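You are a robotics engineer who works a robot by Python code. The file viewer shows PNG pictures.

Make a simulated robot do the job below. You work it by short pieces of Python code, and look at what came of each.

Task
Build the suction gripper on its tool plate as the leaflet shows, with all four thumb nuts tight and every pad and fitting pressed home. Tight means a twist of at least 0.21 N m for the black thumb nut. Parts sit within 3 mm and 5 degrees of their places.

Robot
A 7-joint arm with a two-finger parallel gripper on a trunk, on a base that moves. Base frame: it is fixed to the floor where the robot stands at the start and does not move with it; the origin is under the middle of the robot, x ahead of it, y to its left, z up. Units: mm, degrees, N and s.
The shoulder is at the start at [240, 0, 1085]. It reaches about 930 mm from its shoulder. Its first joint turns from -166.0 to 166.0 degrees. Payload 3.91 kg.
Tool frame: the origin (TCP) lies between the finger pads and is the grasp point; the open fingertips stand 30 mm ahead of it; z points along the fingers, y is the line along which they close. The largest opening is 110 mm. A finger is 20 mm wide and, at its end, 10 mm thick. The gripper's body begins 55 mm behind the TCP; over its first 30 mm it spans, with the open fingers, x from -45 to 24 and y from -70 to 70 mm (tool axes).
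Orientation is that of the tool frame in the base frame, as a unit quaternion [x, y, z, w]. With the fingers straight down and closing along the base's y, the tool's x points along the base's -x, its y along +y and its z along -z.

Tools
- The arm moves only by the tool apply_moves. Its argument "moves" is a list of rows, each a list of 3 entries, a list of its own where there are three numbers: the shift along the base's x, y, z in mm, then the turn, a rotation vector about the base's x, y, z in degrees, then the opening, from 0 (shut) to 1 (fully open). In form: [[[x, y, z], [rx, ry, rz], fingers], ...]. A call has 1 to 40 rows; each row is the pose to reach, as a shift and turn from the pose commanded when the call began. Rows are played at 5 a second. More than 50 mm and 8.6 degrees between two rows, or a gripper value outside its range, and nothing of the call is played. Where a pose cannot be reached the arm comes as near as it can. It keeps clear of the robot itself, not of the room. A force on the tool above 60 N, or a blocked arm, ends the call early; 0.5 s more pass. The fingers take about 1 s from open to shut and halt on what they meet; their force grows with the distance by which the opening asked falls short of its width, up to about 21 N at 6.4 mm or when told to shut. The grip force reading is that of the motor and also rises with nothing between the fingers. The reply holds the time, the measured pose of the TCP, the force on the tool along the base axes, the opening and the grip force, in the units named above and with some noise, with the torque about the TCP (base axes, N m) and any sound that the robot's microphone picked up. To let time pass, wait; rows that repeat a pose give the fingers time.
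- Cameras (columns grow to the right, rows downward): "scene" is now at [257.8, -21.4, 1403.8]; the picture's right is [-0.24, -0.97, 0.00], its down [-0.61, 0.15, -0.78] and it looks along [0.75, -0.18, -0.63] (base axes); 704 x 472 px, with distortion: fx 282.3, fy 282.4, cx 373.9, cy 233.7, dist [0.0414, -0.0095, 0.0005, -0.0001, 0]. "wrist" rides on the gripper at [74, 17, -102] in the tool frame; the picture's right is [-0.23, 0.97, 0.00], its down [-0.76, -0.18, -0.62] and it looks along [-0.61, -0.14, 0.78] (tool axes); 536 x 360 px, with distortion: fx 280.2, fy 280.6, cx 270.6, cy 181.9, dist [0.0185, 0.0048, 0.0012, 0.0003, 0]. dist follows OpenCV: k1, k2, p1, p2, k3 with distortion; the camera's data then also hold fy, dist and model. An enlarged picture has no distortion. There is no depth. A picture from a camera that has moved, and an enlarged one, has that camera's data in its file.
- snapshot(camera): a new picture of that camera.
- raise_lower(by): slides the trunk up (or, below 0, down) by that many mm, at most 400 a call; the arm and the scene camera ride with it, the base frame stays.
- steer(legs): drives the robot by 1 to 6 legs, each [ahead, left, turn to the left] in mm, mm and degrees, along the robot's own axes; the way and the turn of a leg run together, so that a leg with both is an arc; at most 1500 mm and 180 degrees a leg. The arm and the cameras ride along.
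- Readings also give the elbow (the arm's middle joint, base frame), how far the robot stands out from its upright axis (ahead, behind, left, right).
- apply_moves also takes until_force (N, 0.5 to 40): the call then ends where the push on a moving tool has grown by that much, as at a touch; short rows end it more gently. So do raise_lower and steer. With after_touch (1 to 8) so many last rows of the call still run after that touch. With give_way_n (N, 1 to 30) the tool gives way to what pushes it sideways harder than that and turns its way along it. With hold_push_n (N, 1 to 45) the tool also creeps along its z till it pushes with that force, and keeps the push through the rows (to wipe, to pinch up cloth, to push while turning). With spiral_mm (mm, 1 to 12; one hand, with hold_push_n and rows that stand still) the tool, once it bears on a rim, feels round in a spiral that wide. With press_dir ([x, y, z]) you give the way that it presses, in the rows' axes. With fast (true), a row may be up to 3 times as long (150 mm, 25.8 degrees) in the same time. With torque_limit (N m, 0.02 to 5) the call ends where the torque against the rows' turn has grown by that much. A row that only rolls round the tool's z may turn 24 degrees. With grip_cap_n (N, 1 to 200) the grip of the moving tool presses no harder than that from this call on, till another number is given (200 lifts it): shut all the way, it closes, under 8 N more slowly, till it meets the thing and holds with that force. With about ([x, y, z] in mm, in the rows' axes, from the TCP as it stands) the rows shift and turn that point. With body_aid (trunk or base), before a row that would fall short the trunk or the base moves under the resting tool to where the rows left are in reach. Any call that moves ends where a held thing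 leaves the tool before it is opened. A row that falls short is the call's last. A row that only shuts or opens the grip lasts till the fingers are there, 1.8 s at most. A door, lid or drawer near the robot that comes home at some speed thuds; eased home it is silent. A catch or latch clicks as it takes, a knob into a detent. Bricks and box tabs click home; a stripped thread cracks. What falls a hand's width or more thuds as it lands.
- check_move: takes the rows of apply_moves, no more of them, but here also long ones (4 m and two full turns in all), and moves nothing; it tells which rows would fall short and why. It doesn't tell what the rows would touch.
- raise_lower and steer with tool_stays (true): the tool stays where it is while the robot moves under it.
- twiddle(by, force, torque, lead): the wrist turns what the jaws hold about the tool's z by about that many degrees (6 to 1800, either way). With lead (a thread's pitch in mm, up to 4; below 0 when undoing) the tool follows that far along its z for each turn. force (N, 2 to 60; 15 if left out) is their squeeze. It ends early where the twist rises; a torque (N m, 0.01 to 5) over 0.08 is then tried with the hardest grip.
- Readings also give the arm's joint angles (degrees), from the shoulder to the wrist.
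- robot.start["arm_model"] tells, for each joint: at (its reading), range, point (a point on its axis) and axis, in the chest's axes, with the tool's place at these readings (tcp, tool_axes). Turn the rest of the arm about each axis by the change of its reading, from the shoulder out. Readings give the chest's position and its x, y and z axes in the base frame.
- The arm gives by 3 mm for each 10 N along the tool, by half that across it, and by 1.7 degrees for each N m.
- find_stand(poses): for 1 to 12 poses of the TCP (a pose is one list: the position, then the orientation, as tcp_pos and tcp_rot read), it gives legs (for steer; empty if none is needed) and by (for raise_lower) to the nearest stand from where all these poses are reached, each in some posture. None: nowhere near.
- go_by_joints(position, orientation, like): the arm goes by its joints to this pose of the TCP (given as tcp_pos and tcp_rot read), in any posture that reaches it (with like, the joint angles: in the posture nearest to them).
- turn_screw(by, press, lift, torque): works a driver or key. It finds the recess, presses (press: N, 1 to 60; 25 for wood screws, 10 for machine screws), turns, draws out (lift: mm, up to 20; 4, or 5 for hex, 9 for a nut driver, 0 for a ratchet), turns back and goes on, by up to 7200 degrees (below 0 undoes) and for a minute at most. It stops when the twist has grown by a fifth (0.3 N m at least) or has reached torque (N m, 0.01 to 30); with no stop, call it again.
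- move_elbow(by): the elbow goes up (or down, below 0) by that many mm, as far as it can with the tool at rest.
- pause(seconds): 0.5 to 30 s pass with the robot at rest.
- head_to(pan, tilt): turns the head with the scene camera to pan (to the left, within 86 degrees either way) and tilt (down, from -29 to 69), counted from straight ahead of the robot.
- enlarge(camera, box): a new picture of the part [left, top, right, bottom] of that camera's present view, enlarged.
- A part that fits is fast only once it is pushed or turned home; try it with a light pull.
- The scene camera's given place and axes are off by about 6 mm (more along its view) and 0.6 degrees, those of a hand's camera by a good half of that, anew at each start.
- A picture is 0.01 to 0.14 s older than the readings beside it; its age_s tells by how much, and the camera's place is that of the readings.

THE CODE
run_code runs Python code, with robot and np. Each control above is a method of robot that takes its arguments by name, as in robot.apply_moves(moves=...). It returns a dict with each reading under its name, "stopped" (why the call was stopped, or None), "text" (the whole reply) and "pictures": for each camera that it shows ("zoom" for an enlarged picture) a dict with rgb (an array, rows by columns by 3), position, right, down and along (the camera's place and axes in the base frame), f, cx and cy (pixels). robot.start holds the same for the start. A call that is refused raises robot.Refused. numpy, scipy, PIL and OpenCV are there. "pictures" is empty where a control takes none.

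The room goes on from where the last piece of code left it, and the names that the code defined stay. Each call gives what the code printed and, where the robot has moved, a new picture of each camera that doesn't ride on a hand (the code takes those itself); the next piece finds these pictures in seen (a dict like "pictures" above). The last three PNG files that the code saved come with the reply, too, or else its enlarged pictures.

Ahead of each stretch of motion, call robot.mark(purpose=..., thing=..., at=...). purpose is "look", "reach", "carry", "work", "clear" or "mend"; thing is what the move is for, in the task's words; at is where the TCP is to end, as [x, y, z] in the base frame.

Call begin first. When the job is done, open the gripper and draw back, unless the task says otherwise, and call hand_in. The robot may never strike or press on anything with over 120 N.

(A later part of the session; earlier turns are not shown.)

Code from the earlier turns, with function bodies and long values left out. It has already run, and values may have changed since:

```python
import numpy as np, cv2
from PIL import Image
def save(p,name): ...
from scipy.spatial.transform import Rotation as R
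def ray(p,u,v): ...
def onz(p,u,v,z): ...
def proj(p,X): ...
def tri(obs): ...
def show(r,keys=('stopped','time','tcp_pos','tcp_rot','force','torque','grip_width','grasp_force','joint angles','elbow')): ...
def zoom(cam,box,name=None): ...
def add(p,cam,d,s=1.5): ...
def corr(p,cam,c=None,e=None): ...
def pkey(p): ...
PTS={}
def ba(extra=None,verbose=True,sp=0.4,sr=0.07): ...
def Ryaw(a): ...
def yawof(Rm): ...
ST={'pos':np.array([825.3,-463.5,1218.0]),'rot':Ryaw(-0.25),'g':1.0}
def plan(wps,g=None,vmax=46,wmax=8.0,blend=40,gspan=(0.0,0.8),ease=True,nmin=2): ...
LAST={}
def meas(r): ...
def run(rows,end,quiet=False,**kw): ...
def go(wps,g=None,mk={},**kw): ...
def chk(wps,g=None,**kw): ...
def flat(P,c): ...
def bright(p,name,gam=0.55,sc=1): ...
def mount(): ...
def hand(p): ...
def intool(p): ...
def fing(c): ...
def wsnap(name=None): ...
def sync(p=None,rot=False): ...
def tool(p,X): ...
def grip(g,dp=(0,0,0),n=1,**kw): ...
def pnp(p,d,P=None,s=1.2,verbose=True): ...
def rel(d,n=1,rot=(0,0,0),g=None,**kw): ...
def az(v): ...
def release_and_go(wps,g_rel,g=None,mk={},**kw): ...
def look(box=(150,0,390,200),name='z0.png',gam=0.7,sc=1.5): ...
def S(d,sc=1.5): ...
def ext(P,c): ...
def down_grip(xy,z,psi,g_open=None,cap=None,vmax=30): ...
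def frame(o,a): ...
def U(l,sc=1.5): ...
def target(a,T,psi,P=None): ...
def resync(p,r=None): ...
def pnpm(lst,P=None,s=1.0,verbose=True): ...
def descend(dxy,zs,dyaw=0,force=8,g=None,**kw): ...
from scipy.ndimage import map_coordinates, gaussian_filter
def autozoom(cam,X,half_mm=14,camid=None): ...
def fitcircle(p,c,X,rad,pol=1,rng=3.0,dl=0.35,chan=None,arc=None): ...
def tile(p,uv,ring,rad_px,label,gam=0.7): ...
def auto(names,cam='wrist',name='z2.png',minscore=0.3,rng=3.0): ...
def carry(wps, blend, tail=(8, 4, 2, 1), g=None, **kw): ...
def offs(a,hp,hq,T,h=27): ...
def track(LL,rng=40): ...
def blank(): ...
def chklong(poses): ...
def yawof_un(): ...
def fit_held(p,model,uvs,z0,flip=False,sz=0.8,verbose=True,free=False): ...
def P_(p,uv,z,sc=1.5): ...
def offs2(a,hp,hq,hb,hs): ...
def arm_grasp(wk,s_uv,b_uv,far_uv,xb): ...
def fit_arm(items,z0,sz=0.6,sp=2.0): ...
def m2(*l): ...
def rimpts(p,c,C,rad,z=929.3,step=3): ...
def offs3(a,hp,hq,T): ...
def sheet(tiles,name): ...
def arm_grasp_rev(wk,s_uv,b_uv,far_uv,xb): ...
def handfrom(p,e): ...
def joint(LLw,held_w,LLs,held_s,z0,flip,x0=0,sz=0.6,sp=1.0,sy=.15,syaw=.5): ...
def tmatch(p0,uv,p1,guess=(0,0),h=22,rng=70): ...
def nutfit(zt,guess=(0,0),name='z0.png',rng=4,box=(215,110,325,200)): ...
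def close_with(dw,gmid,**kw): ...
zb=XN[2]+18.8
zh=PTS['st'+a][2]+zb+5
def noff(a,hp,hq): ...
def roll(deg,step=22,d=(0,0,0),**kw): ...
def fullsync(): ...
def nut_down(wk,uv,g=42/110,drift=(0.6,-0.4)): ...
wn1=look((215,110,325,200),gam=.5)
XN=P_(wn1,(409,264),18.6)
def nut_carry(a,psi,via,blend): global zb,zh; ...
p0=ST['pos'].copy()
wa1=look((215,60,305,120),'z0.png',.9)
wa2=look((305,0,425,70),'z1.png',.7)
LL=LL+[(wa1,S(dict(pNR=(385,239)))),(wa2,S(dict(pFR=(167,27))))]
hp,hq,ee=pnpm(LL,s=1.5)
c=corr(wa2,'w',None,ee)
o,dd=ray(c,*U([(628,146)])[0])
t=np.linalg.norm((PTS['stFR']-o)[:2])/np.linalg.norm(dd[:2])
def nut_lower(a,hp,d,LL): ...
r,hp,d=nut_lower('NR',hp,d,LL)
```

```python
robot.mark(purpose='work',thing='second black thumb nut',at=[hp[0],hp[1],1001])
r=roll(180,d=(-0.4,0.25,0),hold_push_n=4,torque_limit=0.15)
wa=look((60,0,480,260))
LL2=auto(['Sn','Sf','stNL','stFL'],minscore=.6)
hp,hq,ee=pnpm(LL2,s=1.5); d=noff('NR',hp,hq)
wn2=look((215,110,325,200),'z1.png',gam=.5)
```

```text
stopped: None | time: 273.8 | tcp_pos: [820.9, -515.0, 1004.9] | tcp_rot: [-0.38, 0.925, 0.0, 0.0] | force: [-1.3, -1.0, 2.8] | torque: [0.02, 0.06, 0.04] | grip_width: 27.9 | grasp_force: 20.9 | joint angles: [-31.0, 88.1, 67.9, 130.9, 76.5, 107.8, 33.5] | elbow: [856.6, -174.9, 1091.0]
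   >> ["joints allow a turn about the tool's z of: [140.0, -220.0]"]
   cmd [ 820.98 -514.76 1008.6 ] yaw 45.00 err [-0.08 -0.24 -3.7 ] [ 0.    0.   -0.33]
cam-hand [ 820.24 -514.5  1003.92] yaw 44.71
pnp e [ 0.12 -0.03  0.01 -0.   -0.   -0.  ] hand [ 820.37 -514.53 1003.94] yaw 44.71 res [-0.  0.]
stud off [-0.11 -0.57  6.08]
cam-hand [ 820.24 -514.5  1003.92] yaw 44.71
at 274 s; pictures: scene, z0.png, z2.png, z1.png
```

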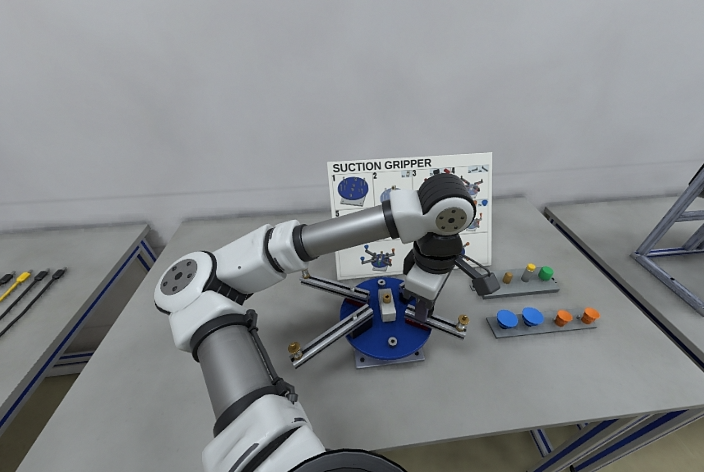

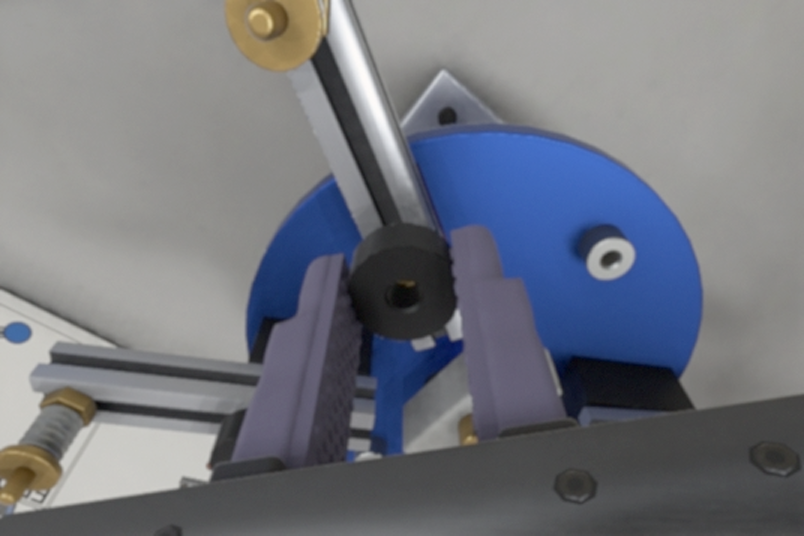

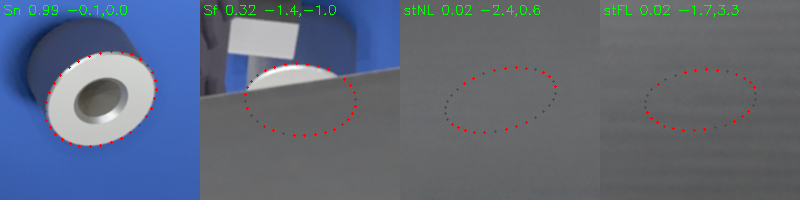

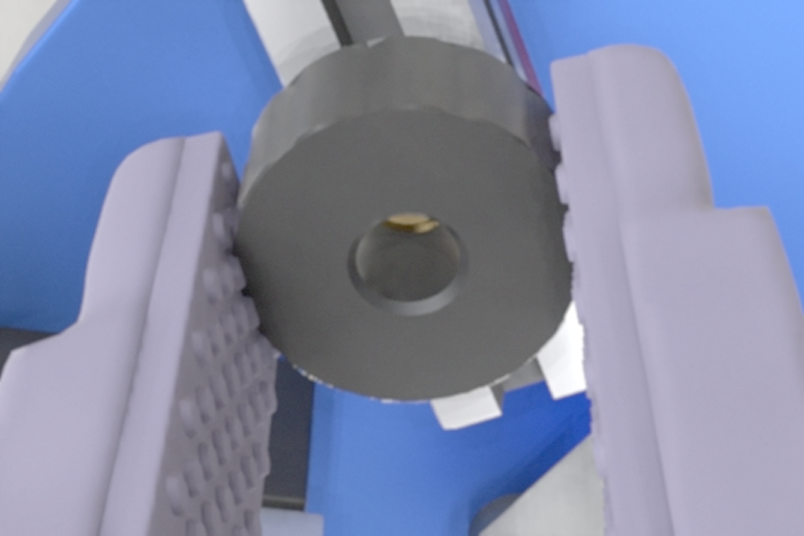

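```python
def tighten():
    for i in range(3):
        r=robot.twiddle(by=1800 if i==0 else 720,force=15,torque=0.3,lead=1.25); LAST['r']=r
        print({k:r.get(k) for k in('stopped','time','tcp_pos','tcp_rot','fingers rolled','strokes','elbow','joint angles','grip_width')},[l for l in r['text'].split('\n') if 'heard' in l])
        if r['stopped'] or r['elbow'][2]<1070: break
    return r
r=tighten()
wa=look((60,0,480,260))
sa2=zoom('scene',[395,290,475,350]); bright(sa2,'z1.png',.6)
```

```text
{'stopped': None, 'time': 332.8, 'tcp_pos': [822.0, -514.7, 1000.7], 'tcp_rot': [0.616, 0.788, -0.003, 0.002], 'fingers rolled': 1020.0, 'strokes': 7, 'elbow': [853.3, -170.1, 1096.1], 'joint angles': [-31.9, 89.9, 68.7, 130.9, 75.9, 105.6, 154.8], 'grip_width': 43.4} []
{'stopped': 'it turns too hard, or the strokes slip, at about 0.28 N m', 'time': 366.8, 'tcp_pos': [821.0, -515.5, 999.3], 'tcp_rot': [0.395, 0.919, -0.004, 0.003], 'fingers rolled': 319.0, 'strokes': 4, 'elbow': [847.7, -164.6, 1117.8], 'joint angles': [-33.2, 93.2, 70.5, 131.2, 74.8, 101.9, 126.1], 'grip_width': 42.5} []
cam-hand [ 821.41 -514.68  998.08] yaw -46.47
at 367 s; pictures: scene, z0.png, z1.png
```

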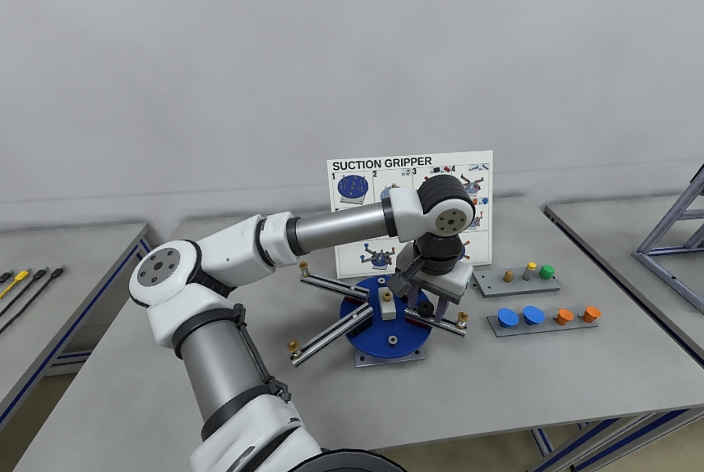

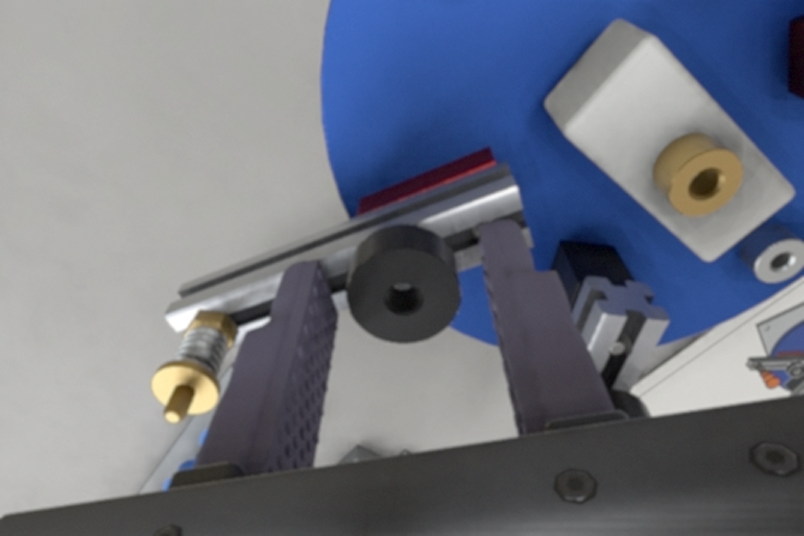

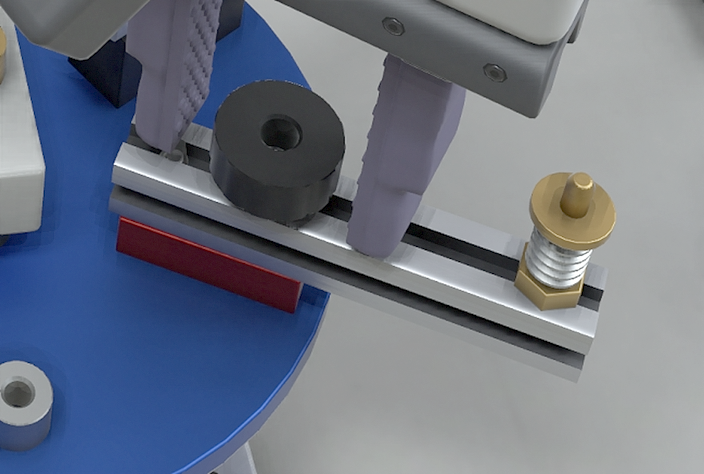

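```python
def topz(p,cam,uv,xy,e=None):
    o,dd=ray(corr(p,cam,None,e),*uv); t=np.linalg.norm((np.array(xy)[:2]-o[:2]))/np.linalg.norm(dd[:2]); return o+dd*t
print('nut top',topz(sa2,'s',(281,131),PTS['stNR']),'Sn',topz(sa2,'s',(19,391),PTS['Sn']))
fullsync(); p0=ST['pos'].copy(); n_=PTS['nutD']; y0=yawof(ST['rot']); psi=60
ST['psi']=y0
wps=[(p0+[0,0,75],y0),((930,-260,1072),15),((n_[0]-20,n_[1]-12,995),psi-3),((n_[0],n_[1],965),psi),((n_[0],n_[1],932),psi)]
_=chklong(wps+[((n_[0],n_[1],885),psi),((n_[0],n_[1],1000),psi),((910,-395,1072),130),((910,-395,1000),130),((910,-395,1000),-50)])
if 'every row' in _['text']:
    robot.mark(purpose='reach',thing='third black thumb nut',at=[n_[0],n_[1],886])
    r=go(wps,blend=[22,60,30,12],g=50/110,gspan=(0.3,0.31))
    wk=look((190,30,350,170),gam=.55)
```

```text
nut top [ 820.21 -515.35  983.12] Sn [ 795.55 -447.38  941.27]
sync [ 821.21 -515.09  998.69] -46.49446159917942 [-0.52 -0.16  0.  ]
every row is in reach
stopped: None | time: 370.9 | tcp_pos: [1122.0, -117.7, 932.5] | tcp_rot: [-0.5, 0.866, -0.002, 0.0] | force: [-0.2, 0.6, -0.3] | torque: [-0.01, -0.03, -0.01] | grip_width: 49.5 | grasp_force: 0.1 | joint angles: [-55.2, 96.2, 90.7, 69.9, 83.8, 91.4, 105.1] | elbow: [764.9, -58.8, 1123.1]
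   >> ["joints allow a turn about the tool's z of: [60.0, -280.0]"]
   cmd [1125.21 -117.92  932.  ] yaw 60.00 err [-3.21  0.22  0.5 ] [-0.2  -0.11  0.  ]
cam-hand [1122.22 -116.39  932.94] yaw 60.11
at 371 s; pictures: scene, z0.png
```

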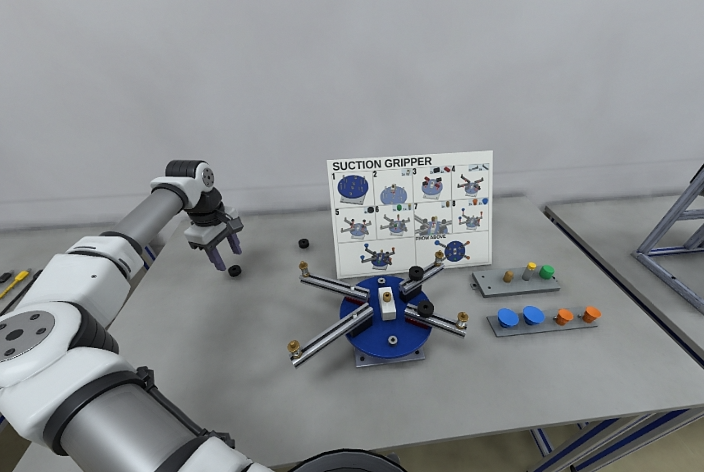

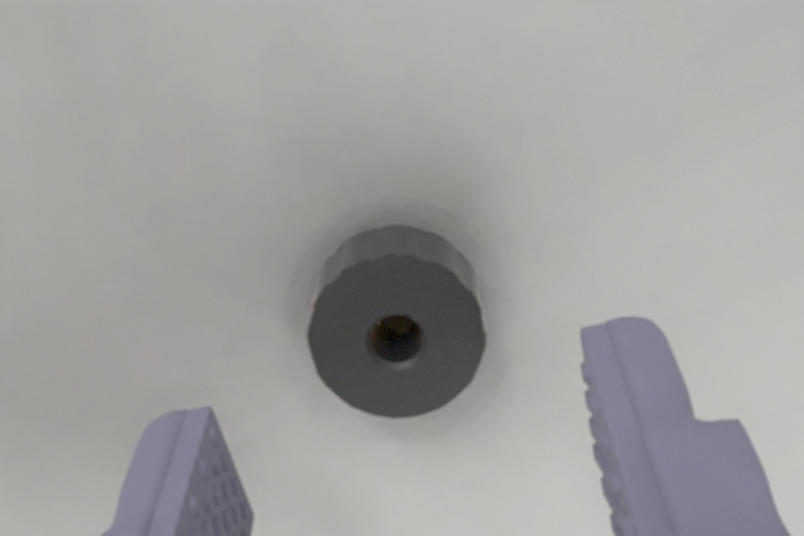

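```python
def nut_down(wk,uv,g=43/110,gain=0.55):
    cmd=ST['pos'].copy(); resync(wk); hp=ST['pos'].copy(); hq=hand(wk)[1]; zt=hp[2]-868.6
    X=P_(wk,uv,zt); c_=hp+hq.apply(X); print(X,c_)
    ST['pos']=cmd+gain*(hp-cmd)
    tgt=np.array([c_[0],c_[1],0]); q=ST['rot']
    rows,end=plan([(tgt+[0,0,912],q),(tgt+[0,0,885.8],q)],g,blend=10,vmax=22)
    for row in rows: row[2]=g
    r=run(rows,end); resync(wsnap()); ST['pos'][2]=(3*ST['pos'][2]+885.8)/4; print(ST['pos'])
    p=look((215,110,325,200),gam=.5); return p
wn1=nut_down(wk,(396,341))
```

```text
[-2.88 -2.69 64.12] [1125.89 -115.98  868.6 ]
stopped: None | time: 372.1 | tcp_pos: [1124.9, -114.8, 884.2] | tcp_rot: [-0.5, 0.866, -0.002, -0.001] | force: [-0.8, -0.6, -1.1] | torque: [-0.02, 0.0, 0.01] | grip_width: 42.9 | grasp_force: 0.1 | joint angles: [-54.7, 92.6, 93.3, 69.3, 86.2, 87.8, 105.4] | elbow: [769.0, -57.9, 1099.9]
   >> ["joints allow a turn about the tool's z of: [60.0, -280.0]"]
   cmd [1125.89 -115.98  885.8 ] yaw 60.00 err [-0.99  1.18 -1.6 ] [-0.26 -0.02  0.  ]
[1125.1  -115.04  884.42]
cam-hand [1125.3  -115.27  883.73] yaw 60.02
at 372 s; pictures: scene, z0.png
```

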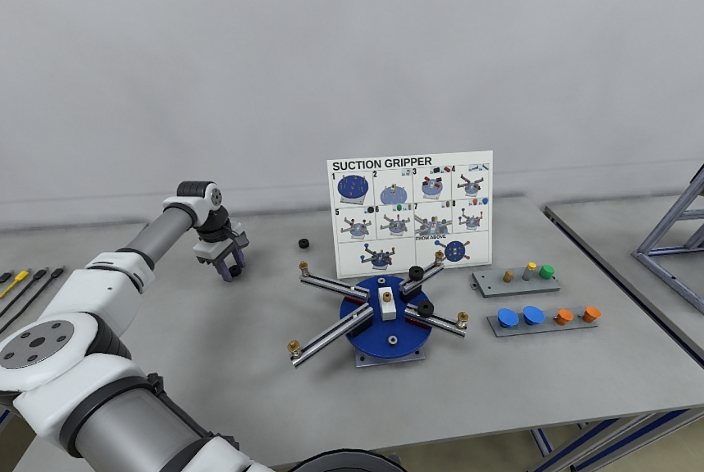

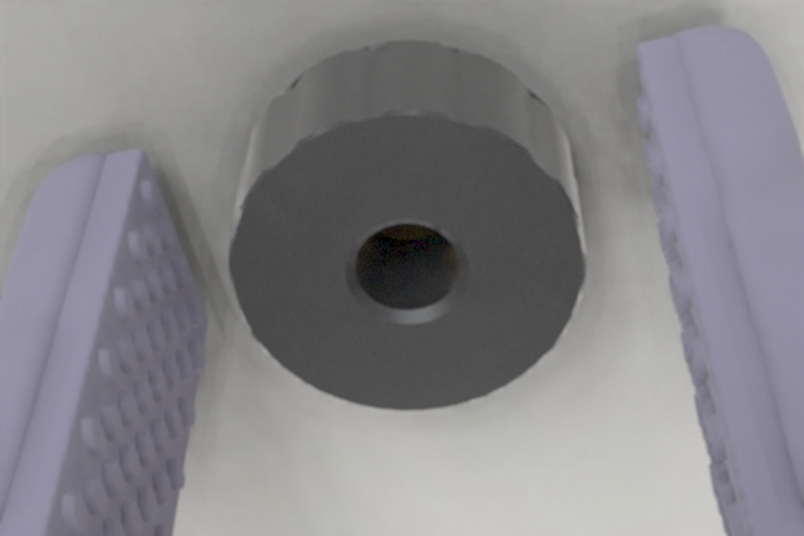

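```python
zt=15.8; X=P_(wn1,(407,271),zt); print(X)
dw=ST['rot'].apply([X[0]*0.8,X[1]*0.8,0]); dw[2]=1.2
r=close_with(dw,38/110)
zc_=ST['pos'][2]; resync(wsnap()); print(zc_,ST['pos'])
wn1=look((215,110,325,200),gam=.5)
```

```text
[ 0.8   0.04 15.8 ]
stopped: None | time: 373.2 | tcp_pos: [1125.5, -115.1, 886.9] | tcp_rot: [-0.5, 0.866, -0.002, 0.0] | force: [-0.1, -0.1, -0.8] | torque: [0.0, 0.0, -0.01] | grip_width: 27.7 | grasp_force: 21.5 | joint angles: [-54.7, 92.8, 93.2, 69.3, 86.1, 88.0, 105.3] | elbow: [769.4, -56.5, 1103.1]
   >> ["joints allow a turn about the tool's z of: [60.0, -280.0]"]
   cmd [1124.75 -115.57  885.62] yaw 60.00 err [0.75 0.47 1.28] [-0.2  -0.11  0.  ]
885.622550411455 [1125.82 -115.19  886.75]
cam-hand [1126.15 -115.28  886.6 ] yaw 60.08
at 373 s; pictures: scene, z0.png
```

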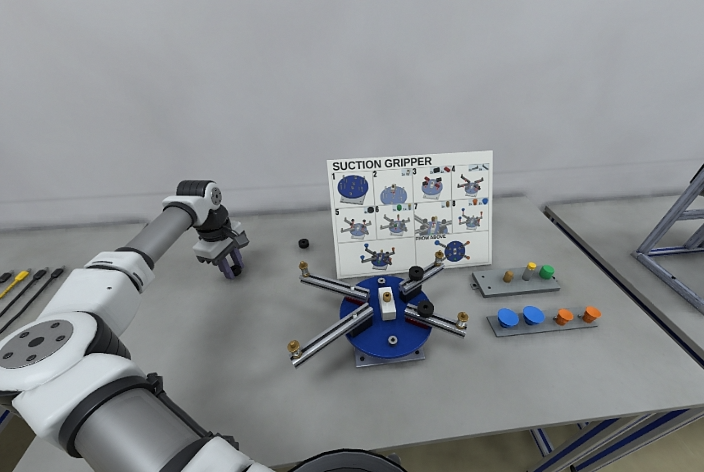

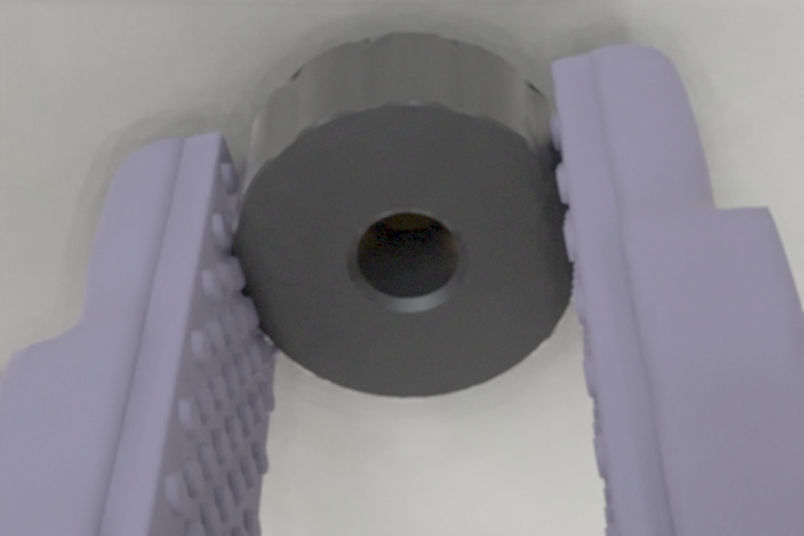

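```python
XN=P_(wn1,(407.5,260),18.0); print(XN)
p0=ST['pos'].copy()
r=nut_carry('NL',135,[(p0+[0,0,60],60),((1030,-190,1072),90)],[25,60])
wa=look((60,0,480,260))
LL=auto(['Sn','Sf','stFL'],minscore=.6)
```

```text
[ 0.46 -0.01 18.  ]
stopped: None | time: 377.0 | tcp_pos: [834.9, -388.3, 1028.4] | tcp_rot: [0.924, -0.383, 0.002, -0.001] | force: [-1.2, 0.5, 0.0] | torque: [-0.02, -0.01, 0.0] | grip_width: 27.7 | grasp_force: 20.9 | joint angles: [-63.1, 109.2, 69.9, 134.8, 62.6, 89.8, -30.4] | elbow: [714.5, -46.9, 1216.3]
   >> ["joints allow a turn about the tool's z of: [210.0, -60.0]"]
   cmd [ 835.17 -385.74 1027.7 ] yaw 135.00 err [-0.27 -2.56  0.7 ] [ 0.02 -0.26 -0.03]
cam-hand [ 835.27 -388.9  1025.66] yaw 135.11
at 377 s; pictures: scene, z0.png, z2.png
```

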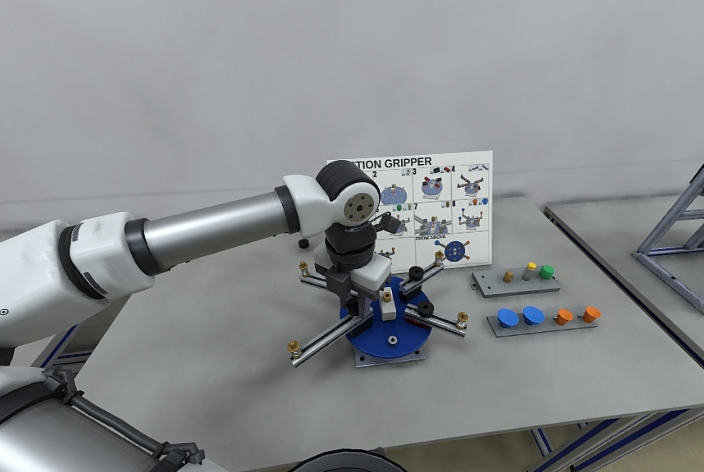

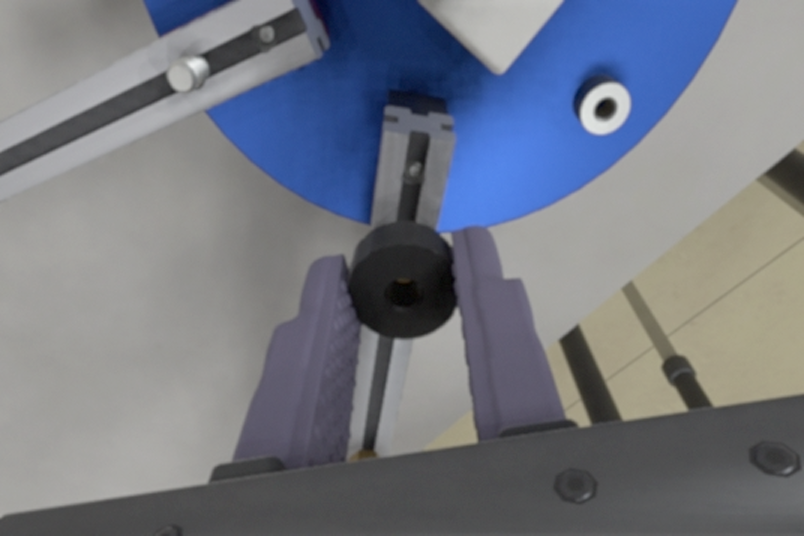

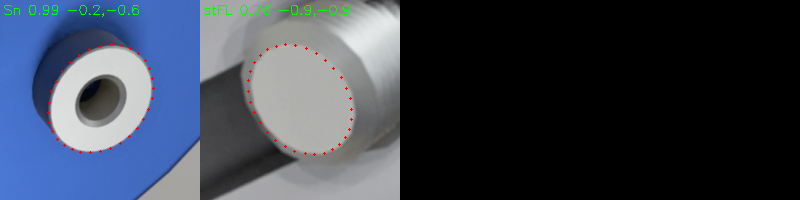

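```python
hp,hq,ee=pnpm(LL,s=1.5); d=noff('NL',hp,hq)
r,hp,d=nut_lower('NL',hp,d,LL)
wn2=look((215,110,325,200),gam=.5)
```

```text
pnp e [ 0.66  0.52  0.96  0.01 -0.   -0.01] hand [ 835.95 -388.34 1026.64] yaw 135.10 res [ 0.2  0.2 -0.3 -0.1]
stud off [-0.82  2.64 -3.44]
stopped: None | time: 377.6 | tcp_pos: [835.5, -386.2, 1025.5] | tcp_rot: [0.924, -0.382, 0.002, -0.001] | force: [0.6, -0.1, -1.0] | torque: [0.02, -0.01, -0.02] | grip_width: 27.7 | grasp_force: 21.2 | joint angles: [-63.3, 109.1, 69.9, 135.0, 62.7, 89.8, -30.3] | elbow: [711.3, -47.2, 1218.3]
   >> ["joints allow a turn about the tool's z of: [210.0, -60.0]"]
   cmd [ 835.37 -386.49 1024.6 ] yaw 135.00 err [0.13 0.29 0.9 ] [ 0.02 -0.26  0.08]
Sn 0.99 [-1.5  0.5]; stFL 1.00 [-0.8  0.6]; 
pnp e [ 0.93 -0.32 -0.81 -0.01 -0.04  0.04] hand [ 835.59 -386.95 1026.14] yaw 135.00 res [-0.2 -0.9  0.1  0.5]
stud off [-0.53  1.23 -2.94]
stopped: stopped in row 6: the force on the tool changed by as much as was asked; the commanded pose now lies on the row's line, as far along as the tool got | time: 379.3 | tcp_pos: [834.5, -385.7, 1019.7] | tcp_rot: [0.924, -0.383, 0.002, 0.0] | force: [-0.6, -0.9, 0.7] | torque: [-0.05, 0.03, 0.03] | grip_width: 27.8 | grasp_force: 21.2 | joint angles: [-63.5, 108.7, 70.8, 135.6, 63.6, 89.3, -30.3] | elbow: [713.2, -44.8, 1215.5]
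   >> ["joints allow a turn about the tool's z of: [210.0, -70.0]", "stopped in row 6: the force on the tool changed by as much as was asked; the commanded pose now lies on the row's line, as far along as the tool got"]
   cmd [ 835.17 -385.97 1015.3 ] yaw 135.00 err [-0.67  0.27  4.4 ] [-0.09 -0.21 -0.03]
Sn 1.00 [ 0.2 -0.6]; stFL 0.99 [ 0.5 -0.3]; 
pnp e [-0.37  0.51 -0.5   0.01  0.01 -0.02] hand [ 834.68 -385.91 1019.2 ] yaw 135.01 res [-0.2  0.4  0.2 -0.3]
stud off [0.39 0.21 4.  ]
cam-hand [ 835.04 -386.45 1019.69] yaw 135.03
at 379 s; pictures: scene, z0.png
```

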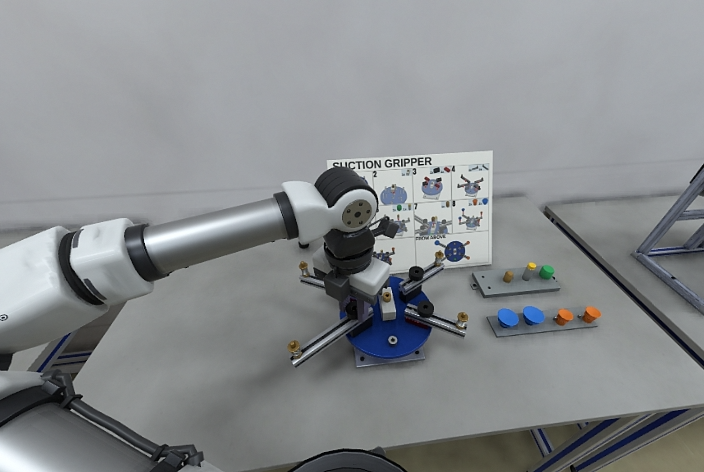

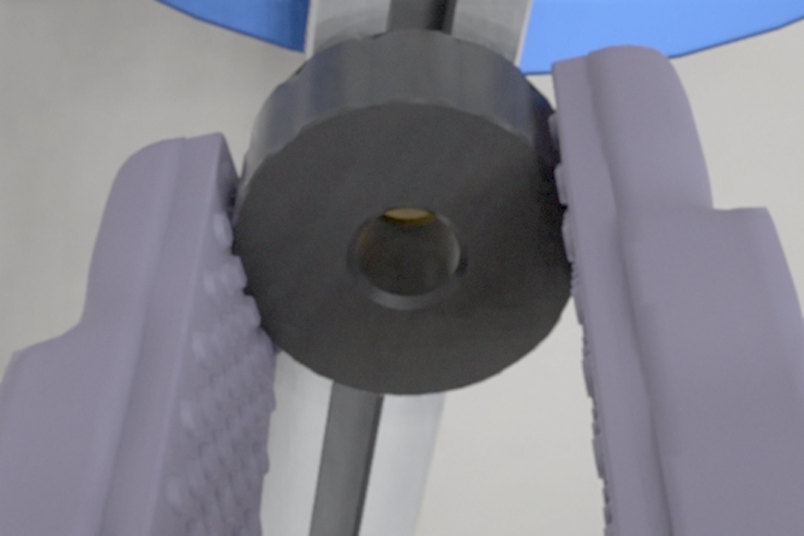

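```python
def tighten(tq=0.28):
    for i in range(3):
        r=robot.twiddle(by=1800 if i==0 else 720,force=15,torque=tq,lead=1.25); LAST['r']=r
        print({k:r.get(k) for k in('stopped','time','tcp_pos','tcp_rot','fingers rolled','strokes','elbow','joint angles','grip_width')},[l for l in r['text'].split('\n') if 'heard' in l])
        if r['stopped'] or r['elbow'][2]<1060: break
    return r
robot.mark(purpose='work',thing='third black thumb nut',at=[hp[0],hp[1],1014])
ab=ST['rot'].apply([0.55,0,0]); ab[2]=0
r=roll(170,hold_push_n=4,torque_limit=0.15,about=ab.tolist())
if r['stopped'] is None and np.linalg.norm(r['force'][:2])<7 and r['tcp_pos'][2]<1020.5:
    r=tighten()
wa=look((60,0,480,260))
sa2=zoom('scene',[320,285,400,345]); bright(sa2,'z1.png',.6)
```

```text
stopped: None | time: 381.5 | tcp_pos: [836.4, -386.0, 1018.9] | tcp_rot: [0.296, 0.955, 0.001, -0.001] | force: [-0.7, -2.5, 3.7] | torque: [-0.21, 0.12, 0.02] | grip_width: 27.8 | grasp_force: 21.2 | joint angles: [-52.0, 83.6, 60.9, 135.3, 72.9, 114.8, 129.0] | elbow: [777.5, -68.9, 1065.1]
   >> ["joints allow a turn about the tool's z of: [40.0, -240.0]"]
   cmd [ 834.68 -385.91 1019.2 ] yaw -35.00 err [ 1.72 -0.09 -0.3 ] [0.14 0.07 0.56]
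{'stopped': None, 'time': 447.9, 'tcp_pos': [836.3, -386.9, 1016.2], 'tcp_rot': [0.46, 0.888, -0.001, 0.007], 'fingers rolled': 1100.0, 'strokes': 7, 'elbow': [776.4, -68.1, 1052.3], 'joint angles': [-52.0, 82.2, 60.6, 136.0, 74.0, 115.3, 148.9], 'grip_width': 43.1} []
cam-hand [ 835.55 -385.4  1014.08] yaw -54.76
at 448 s; pictures: scene, z0.png, z1.png
```

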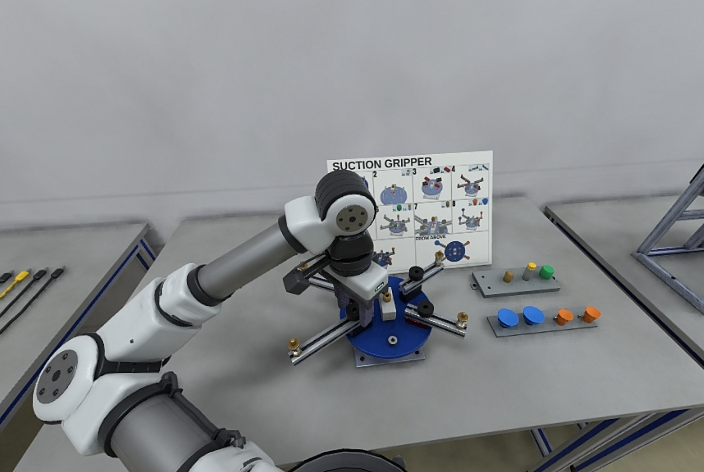

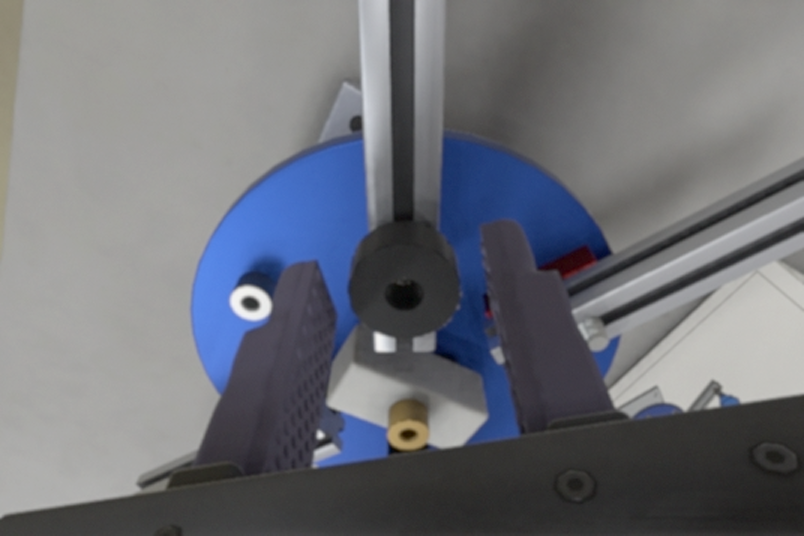

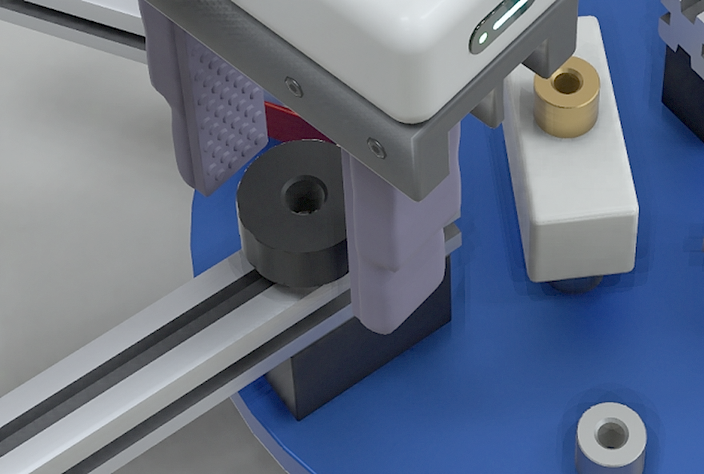

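```python
r=robot.twiddle(by=720,force=15,torque=0.28,lead=1.25); LAST['r']=r
print({k:r.get(k) for k in('stopped','time','tcp_pos','tcp_rot','fingers rolled','strokes','elbow','joint angles','grip_width')},[l for l in r['text'].split('\n') if 'heard' in l])
wa=look((60,0,480,260))
sa2=zoom('scene',[320,285,400,345]); bright(sa2,'z1.png',.6)
```

```text
{'stopped': 'it turns too hard, or the strokes slip, at about 0.24 N m', 'time': 471.4, 'tcp_pos': [835.1, -385.4, 1014.4], 'tcp_rot': [0.182, 0.983, -0.003, 0.006], 'fingers rolled': 140.0, 'strokes': 3, 'elbow': [766.0, -59.3, 1076.7], 'joint angles': [-54.3, 86.1, 62.7, 136.3, 72.9, 110.9, 116.7], 'grip_width': 42.0} []
cam-hand [ 835.09 -386.3  1014.48] yaw -20.96
at 471 s; pictures: scene, z0.png, z1.png
```

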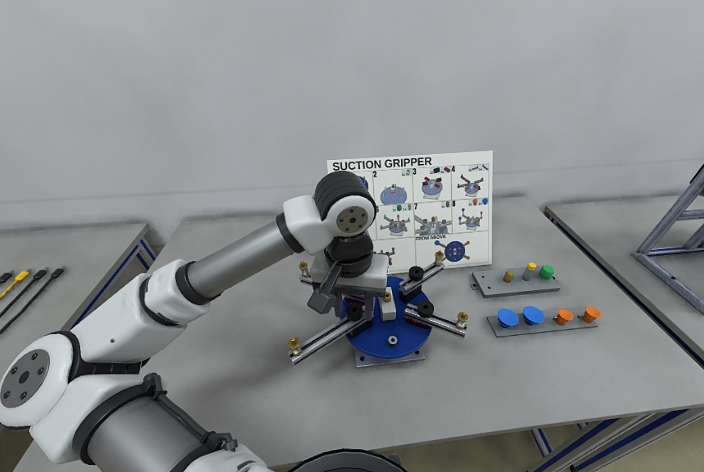

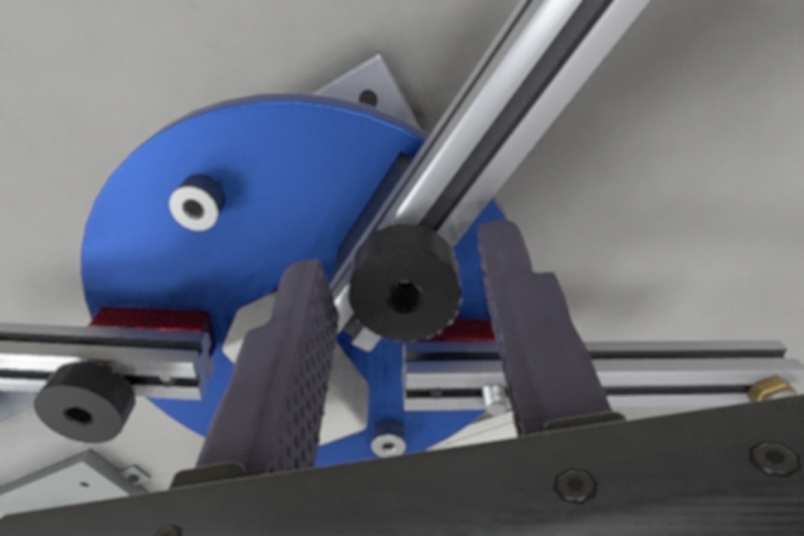

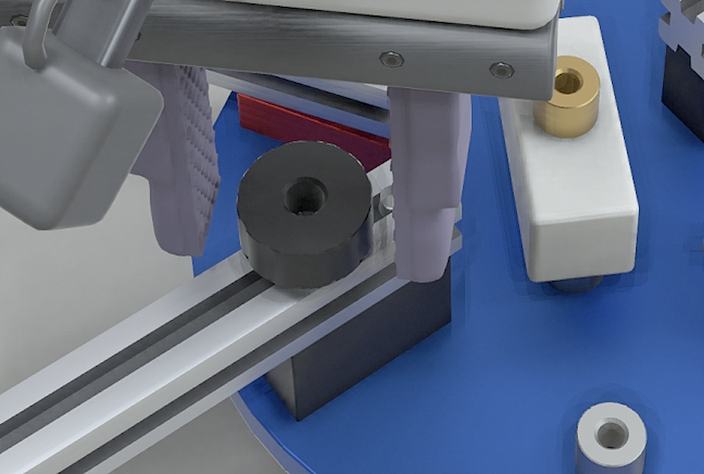

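```python
fullsync()
wn2=look((215,110,325,200),gam=.5)
print('nut top',topz(sa2,'s',(305,194),PTS['stNL']),'Sn',topz(sa2,'s',(612,433),PTS['Sn']))
```

```text
sync [ 835.09 -385.85 1014.44] -20.96867034213644 [-0.48 -0.67  0.  ]
cam-hand [ 835.09 -386.3  1014.48] yaw -20.96
nut top [ 835.42 -386.71  996.78] Sn [ 795.56 -447.36  940.84]
at 471 s; pictures: z0.png
```

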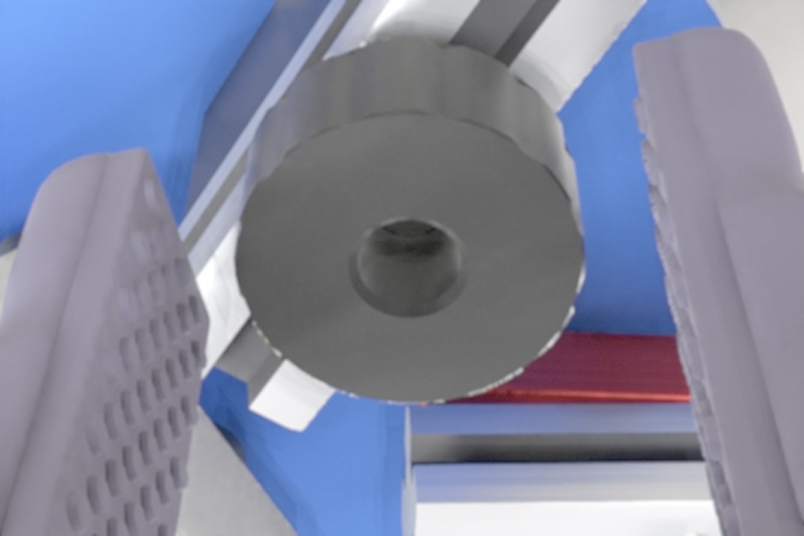

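```python
y0=yawof(ST['rot']); q1=Ryaw(y0); rv=(q1*ST['rot'].inv()).as_rotvec(degrees=True)
dw=ST['rot'].apply([0,0,24])-q1.apply([0,0,24])+[0,0,-1.5]
r=run([[dw.tolist(),rv.tolist(),36/110],[dw.tolist(),rv.tolist(),0.0]],(ST['pos']+dw,q1,0.0),grip_cap_n=200)
wq0=look((215,110,325,200),gam=.5)
r=roll(24,step=3,torque_limit=0.27)
wq1=look((215,110,325,200),'z1.png',gam=.5)
print(r['text'])
```

```text
stopped: None | time: 472.5 | tcp_pos: [835.4, -385.5, 1013.2] | tcp_rot: [0.182, 0.983, 0.001, -0.002] | force: [-0.6, -1.8, -0.6] | torque: [-0.1, 0.08, -0.06] | grip_width: 27.1 | grasp_force: 21.2 | joint angles: [-54.6, 89.6, 62.4, 134.7, 69.8, 109.5, 117.3] | elbow: [767.9, -56.2, 1088.9]
   >> ["joints allow a turn about the tool's z of: [50.0, -210.0]"]
   cmd [ 835.38 -386.05 1012.94] yaw -20.97 err [0.02 0.55 0.26] [ 0.15  0.2  -0.01]
cam-hand [ 836.58 -386.36 1013.78] yaw -21.03
stopped: None | time: 476.0 | tcp_pos: [835.4, -385.6, 1013.2] | tcp_rot: [0.377, 0.926, -0.001, 0.001] | force: [0.4, 0.5, 3.1] | torque: [-0.02, -0.07, 0.21] | grip_width: 27.1 | grasp_force: 21.3 | joint angles: [-59.4, 99.2, 66.8, 135.0, 66.8, 99.2, 144.9] | elbow: [739.8, -44.8, 1145.9]
   >> ["joints allow a turn about the tool's z of: [30.0, -120.0]"]
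   cmd [ 835.38 -386.05 1012.94] yaw -44.97 err [0.02 0.45 0.26] [-0.15 -0.06  0.66]
cam-hand [ 836.84 -386.63 1013.39] yaw -44.39
time: 476.0
tcp_pos: [835.4, -385.6, 1013.2]
tcp_rot: [0.377, 0.926, -0.001, 0.001]
force: [0.4, 0.5, 3.1]
torque: [-0.02, -0.07, 0.21]
grip_width: 27.1
grasp_force: 21.3
joint angles: [-59.4, 99.2, 66.8, 135.0, 66.8, 99.2, 144.9]
elbow: [739.8, -44.8, 1145.9]
joints allow a turn about the tool's z of: [30.0, -120.0]
trunk travel left (down, up): [-588.0, 94.0]
robot x, y, heading: [287.8, -332.3, -0.5]
stands out: [601.0, 340.0, 353.0, 340.0]
chest position: [430.9, -330.1, 1075.8]
chest axes: [[1.0, -0.0029, 0.0003], [0.0029, 1.0, 0.0], [-0.0003, 0.0, 1.0]]
head pan, tilt: [-13.7, 39.1]
at 476 s; pictures: scene, z0.png, z1.png
```

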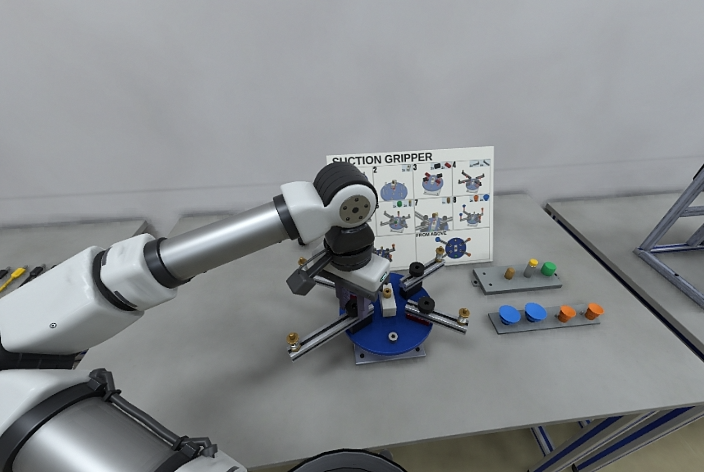

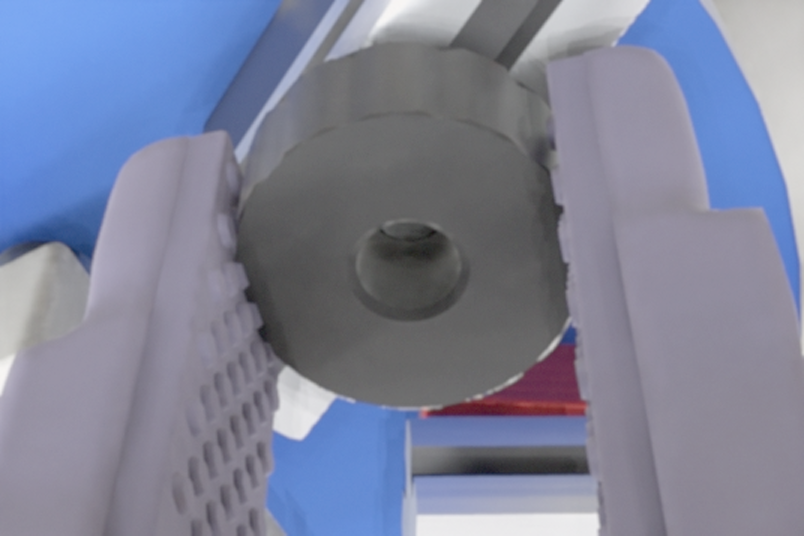

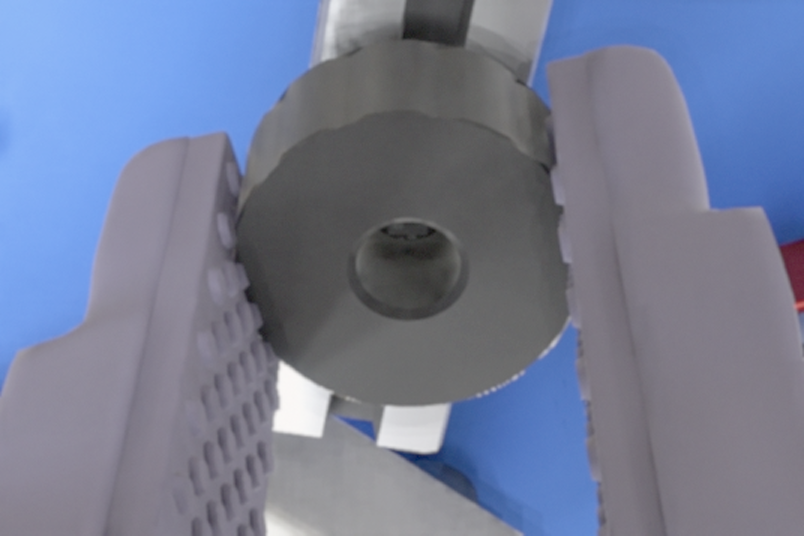

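```python
def unwrap(p,cx,cy,zt,a0=-75,a1=75):
    t=intool(p); th=np.radians(np.arange(a0,a1,0.2)); rows=[]
    prof=[(rr,zt) for rr in np.arange(12.5,14.75,.08)]+[(14.75,z) for z in np.arange(zt,zt+14,.16)]
    for rr,z in prof:
        uv=proj(t,np.c_[cx+rr*np.cos(th),cy+rr*np.sin(th),0*th+z]); rows.append(map_coordinates(p['rgb'].mean(2),[uv[:,1],uv[:,0]],order=1))
    a=np.array(rows); a=np.log(a+8); a=a-gaussian_filter(a,(0,40)); return np.clip(128+a*500,0,255).astype(np.uint8)
ims=[]
for p,uv,zt in ((wn2,(409,267),18.1),(wq0,(409,271),17.0),(wq1,(408,269),17.0)):
    X=P_(p,uv,zt); print(X); ims+=[unwrap(p,X[0],X[1],zt),np.zeros((4,750),np.uint8)]
Image.fromarray(np.vstack(ims)).save('z0.png')
tq=[]
for i in range(6):
    rr=robot.pause(seconds=0.5); tq.append(rr['torque'][2])
print(tq)
```

```text
[-0.32 -0.06 18.1 ]
[-0.01  0.02 17.  ]
[ 0.21 -0.02 17.  ]
[0.19, 0.13, 0.09, 0.09, 0.08, 0.09]
at 479 s; pictures: scene, z0.png
```

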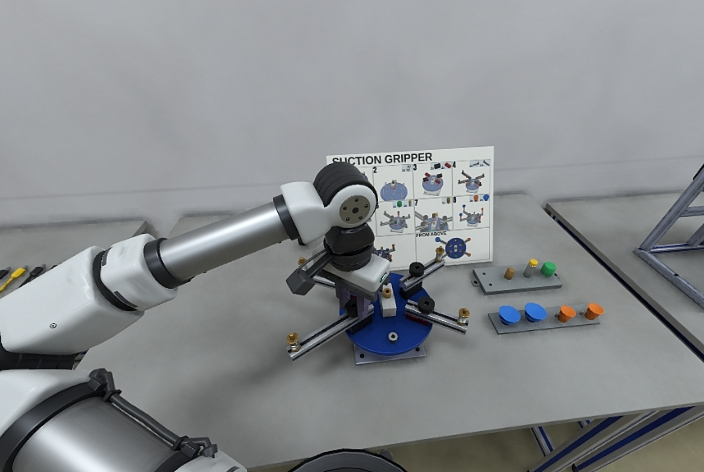

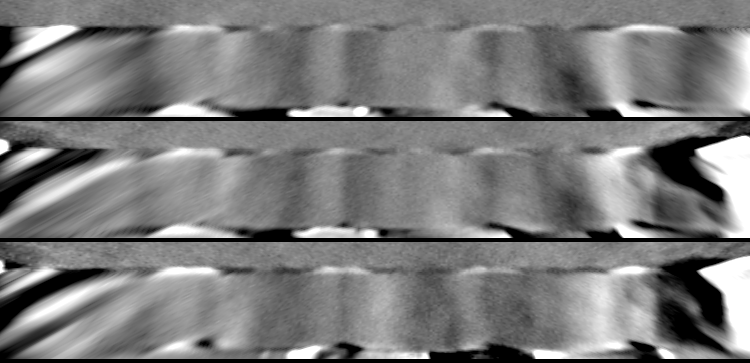

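```python
def regrip(back):
    n=int(np.ceil(back/22)); g=37/110
    rows=[[[0,0,0],[0,0,0],g]]+[[[0,0,0],[0,0,back*(i+1)/n],g] for i in range(n)]+[[[0,0,0],[0,0,back],0.0]]
    return run(rows,(ST['pos'],R.from_euler('z',back,degrees=True)*ST['rot'],0.0))
def flutes(name='z0.png',zt=17.0,ps=None):
    ims=[]
    for p in ps: ims+=[unwrap(p,0.05,0,zt),np.zeros((4,750),np.uint8)]
    Image.fromarray(np.vstack(ims)).save(name)
r=regrip(90); t0=r['torque'][2]; wq0=zoom('wrist',[215,110,325,200]); y_0=yawof(hand(wq0)[1])
r=roll(80,step=4,torque_limit=round(0.31-t0,3)); wq1=zoom('wrist',[215,110,325,200]); y_1=yawof(hand(wq1)[1])
print('turned',y_0-y_1); flutes(ps=[wq0,wq1])
```

```text
stopped: None | time: 481.8 | tcp_pos: [835.1, -385.5, 1012.2] | tcp_rot: [-0.383, 0.924, 0.001, 0.0] | force: [-0.3, 0.5, -1.2] | torque: [0.0, 0.02, 0.04] | grip_width: 27.1 | grasp_force: 21.4 | joint angles: [-63.3, 109.0, 69.9, 134.8, 62.6, 90.1, 59.8] | elbow: [715.1, -46.3, 1200.0]
   >> ["joints allow a turn about the tool's z of: [120.0, -60.0]"]
   cmd [ 835.38 -386.05 1012.94] yaw 45.03 err [-0.28  0.55 -0.74] [ 0.11  0.04 -0.  ]
stopped: stopped in row 5: the torque grew by the amount asked; the commanded pose is now the measured one | time: 484.3 | tcp_pos: [835.0, -385.6, 1012.2] | tcp_rot: [-0.246, 0.969, 0.001, 0.0] | force: [-0.9, 0.1, 0.5] | torque: [0.04, 0.03, -0.07] | grip_width: 27.1 | grasp_force: 20.7 | joint angles: [-62.0, 105.7, 68.8, 134.9, 64.0, 93.2, 74.8] | elbow: [721.7, -42.9, 1180.8]
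   >> ["joints allow a turn about the tool's z of: [100.0, -80.0]", 'stopped in row 5: the torque grew by the amount asked; the commanded pose is now the measured one']
   cmd [ 835.38 -386.05 1012.94] yaw -34.97 err [-0.38  0.45 -0.74] [ 0.12 -0.04 63.46]
turned 16.735974112360676
at 484 s; pictures: scene, z0.png
```

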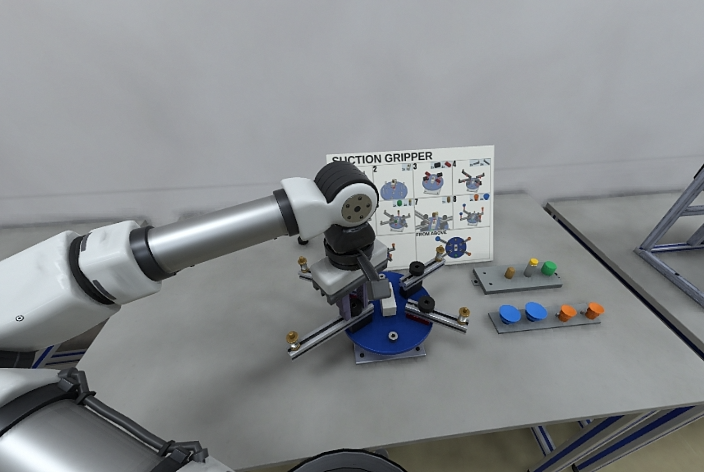

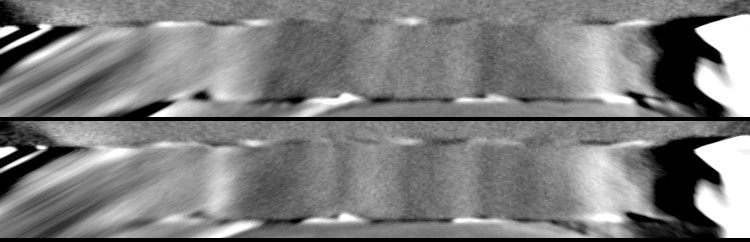

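```python
ST['rot']=Ryaw(y_1)
wq0=wq1; y_0=y_1
r=roll(32,step=4,torque_limit=0.37); wq1=zoom('wrist',[215,110,325,200]); y_1=yawof(hand(wq1)[1])
print('turned',y_0-y_1); flutes(ps=[wq0,wq1])
sa2=zoom('scene',[275,285,405,375]); bright(sa2,'z1.png',.6)
```

```text
stopped: stopped in row 6: the torque grew by the amount asked; the commanded pose is now the measured one | time: 486.7 | tcp_pos: [835.1, -385.6, 1012.2] | tcp_rot: [-0.09, 0.996, 0.001, 0.001] | force: [0.0, 0.3, 0.7] | torque: [0.08, 0.02, -0.16] | grip_width: 27.1 | grasp_force: 20.9 | joint angles: [-60.6, 102.3, 67.6, 134.9, 65.5, 96.6, 91.2] | elbow: [730.8, -43.2, 1162.3]
   >> ["joints allow a turn about the tool's z of: [80.0, -100.0]", 'stopped in row 6: the torque grew by the amount asked; the commanded pose is now the measured one']
   cmd [ 835.38 -386.05 1012.94] yaw -3.59 err [-0.28  0.45 -0.74] [ 0.11 -0.12 13.92]
turned 18.007031532802735
at 487 s; pictures: scene, z0.png, z1.png
```

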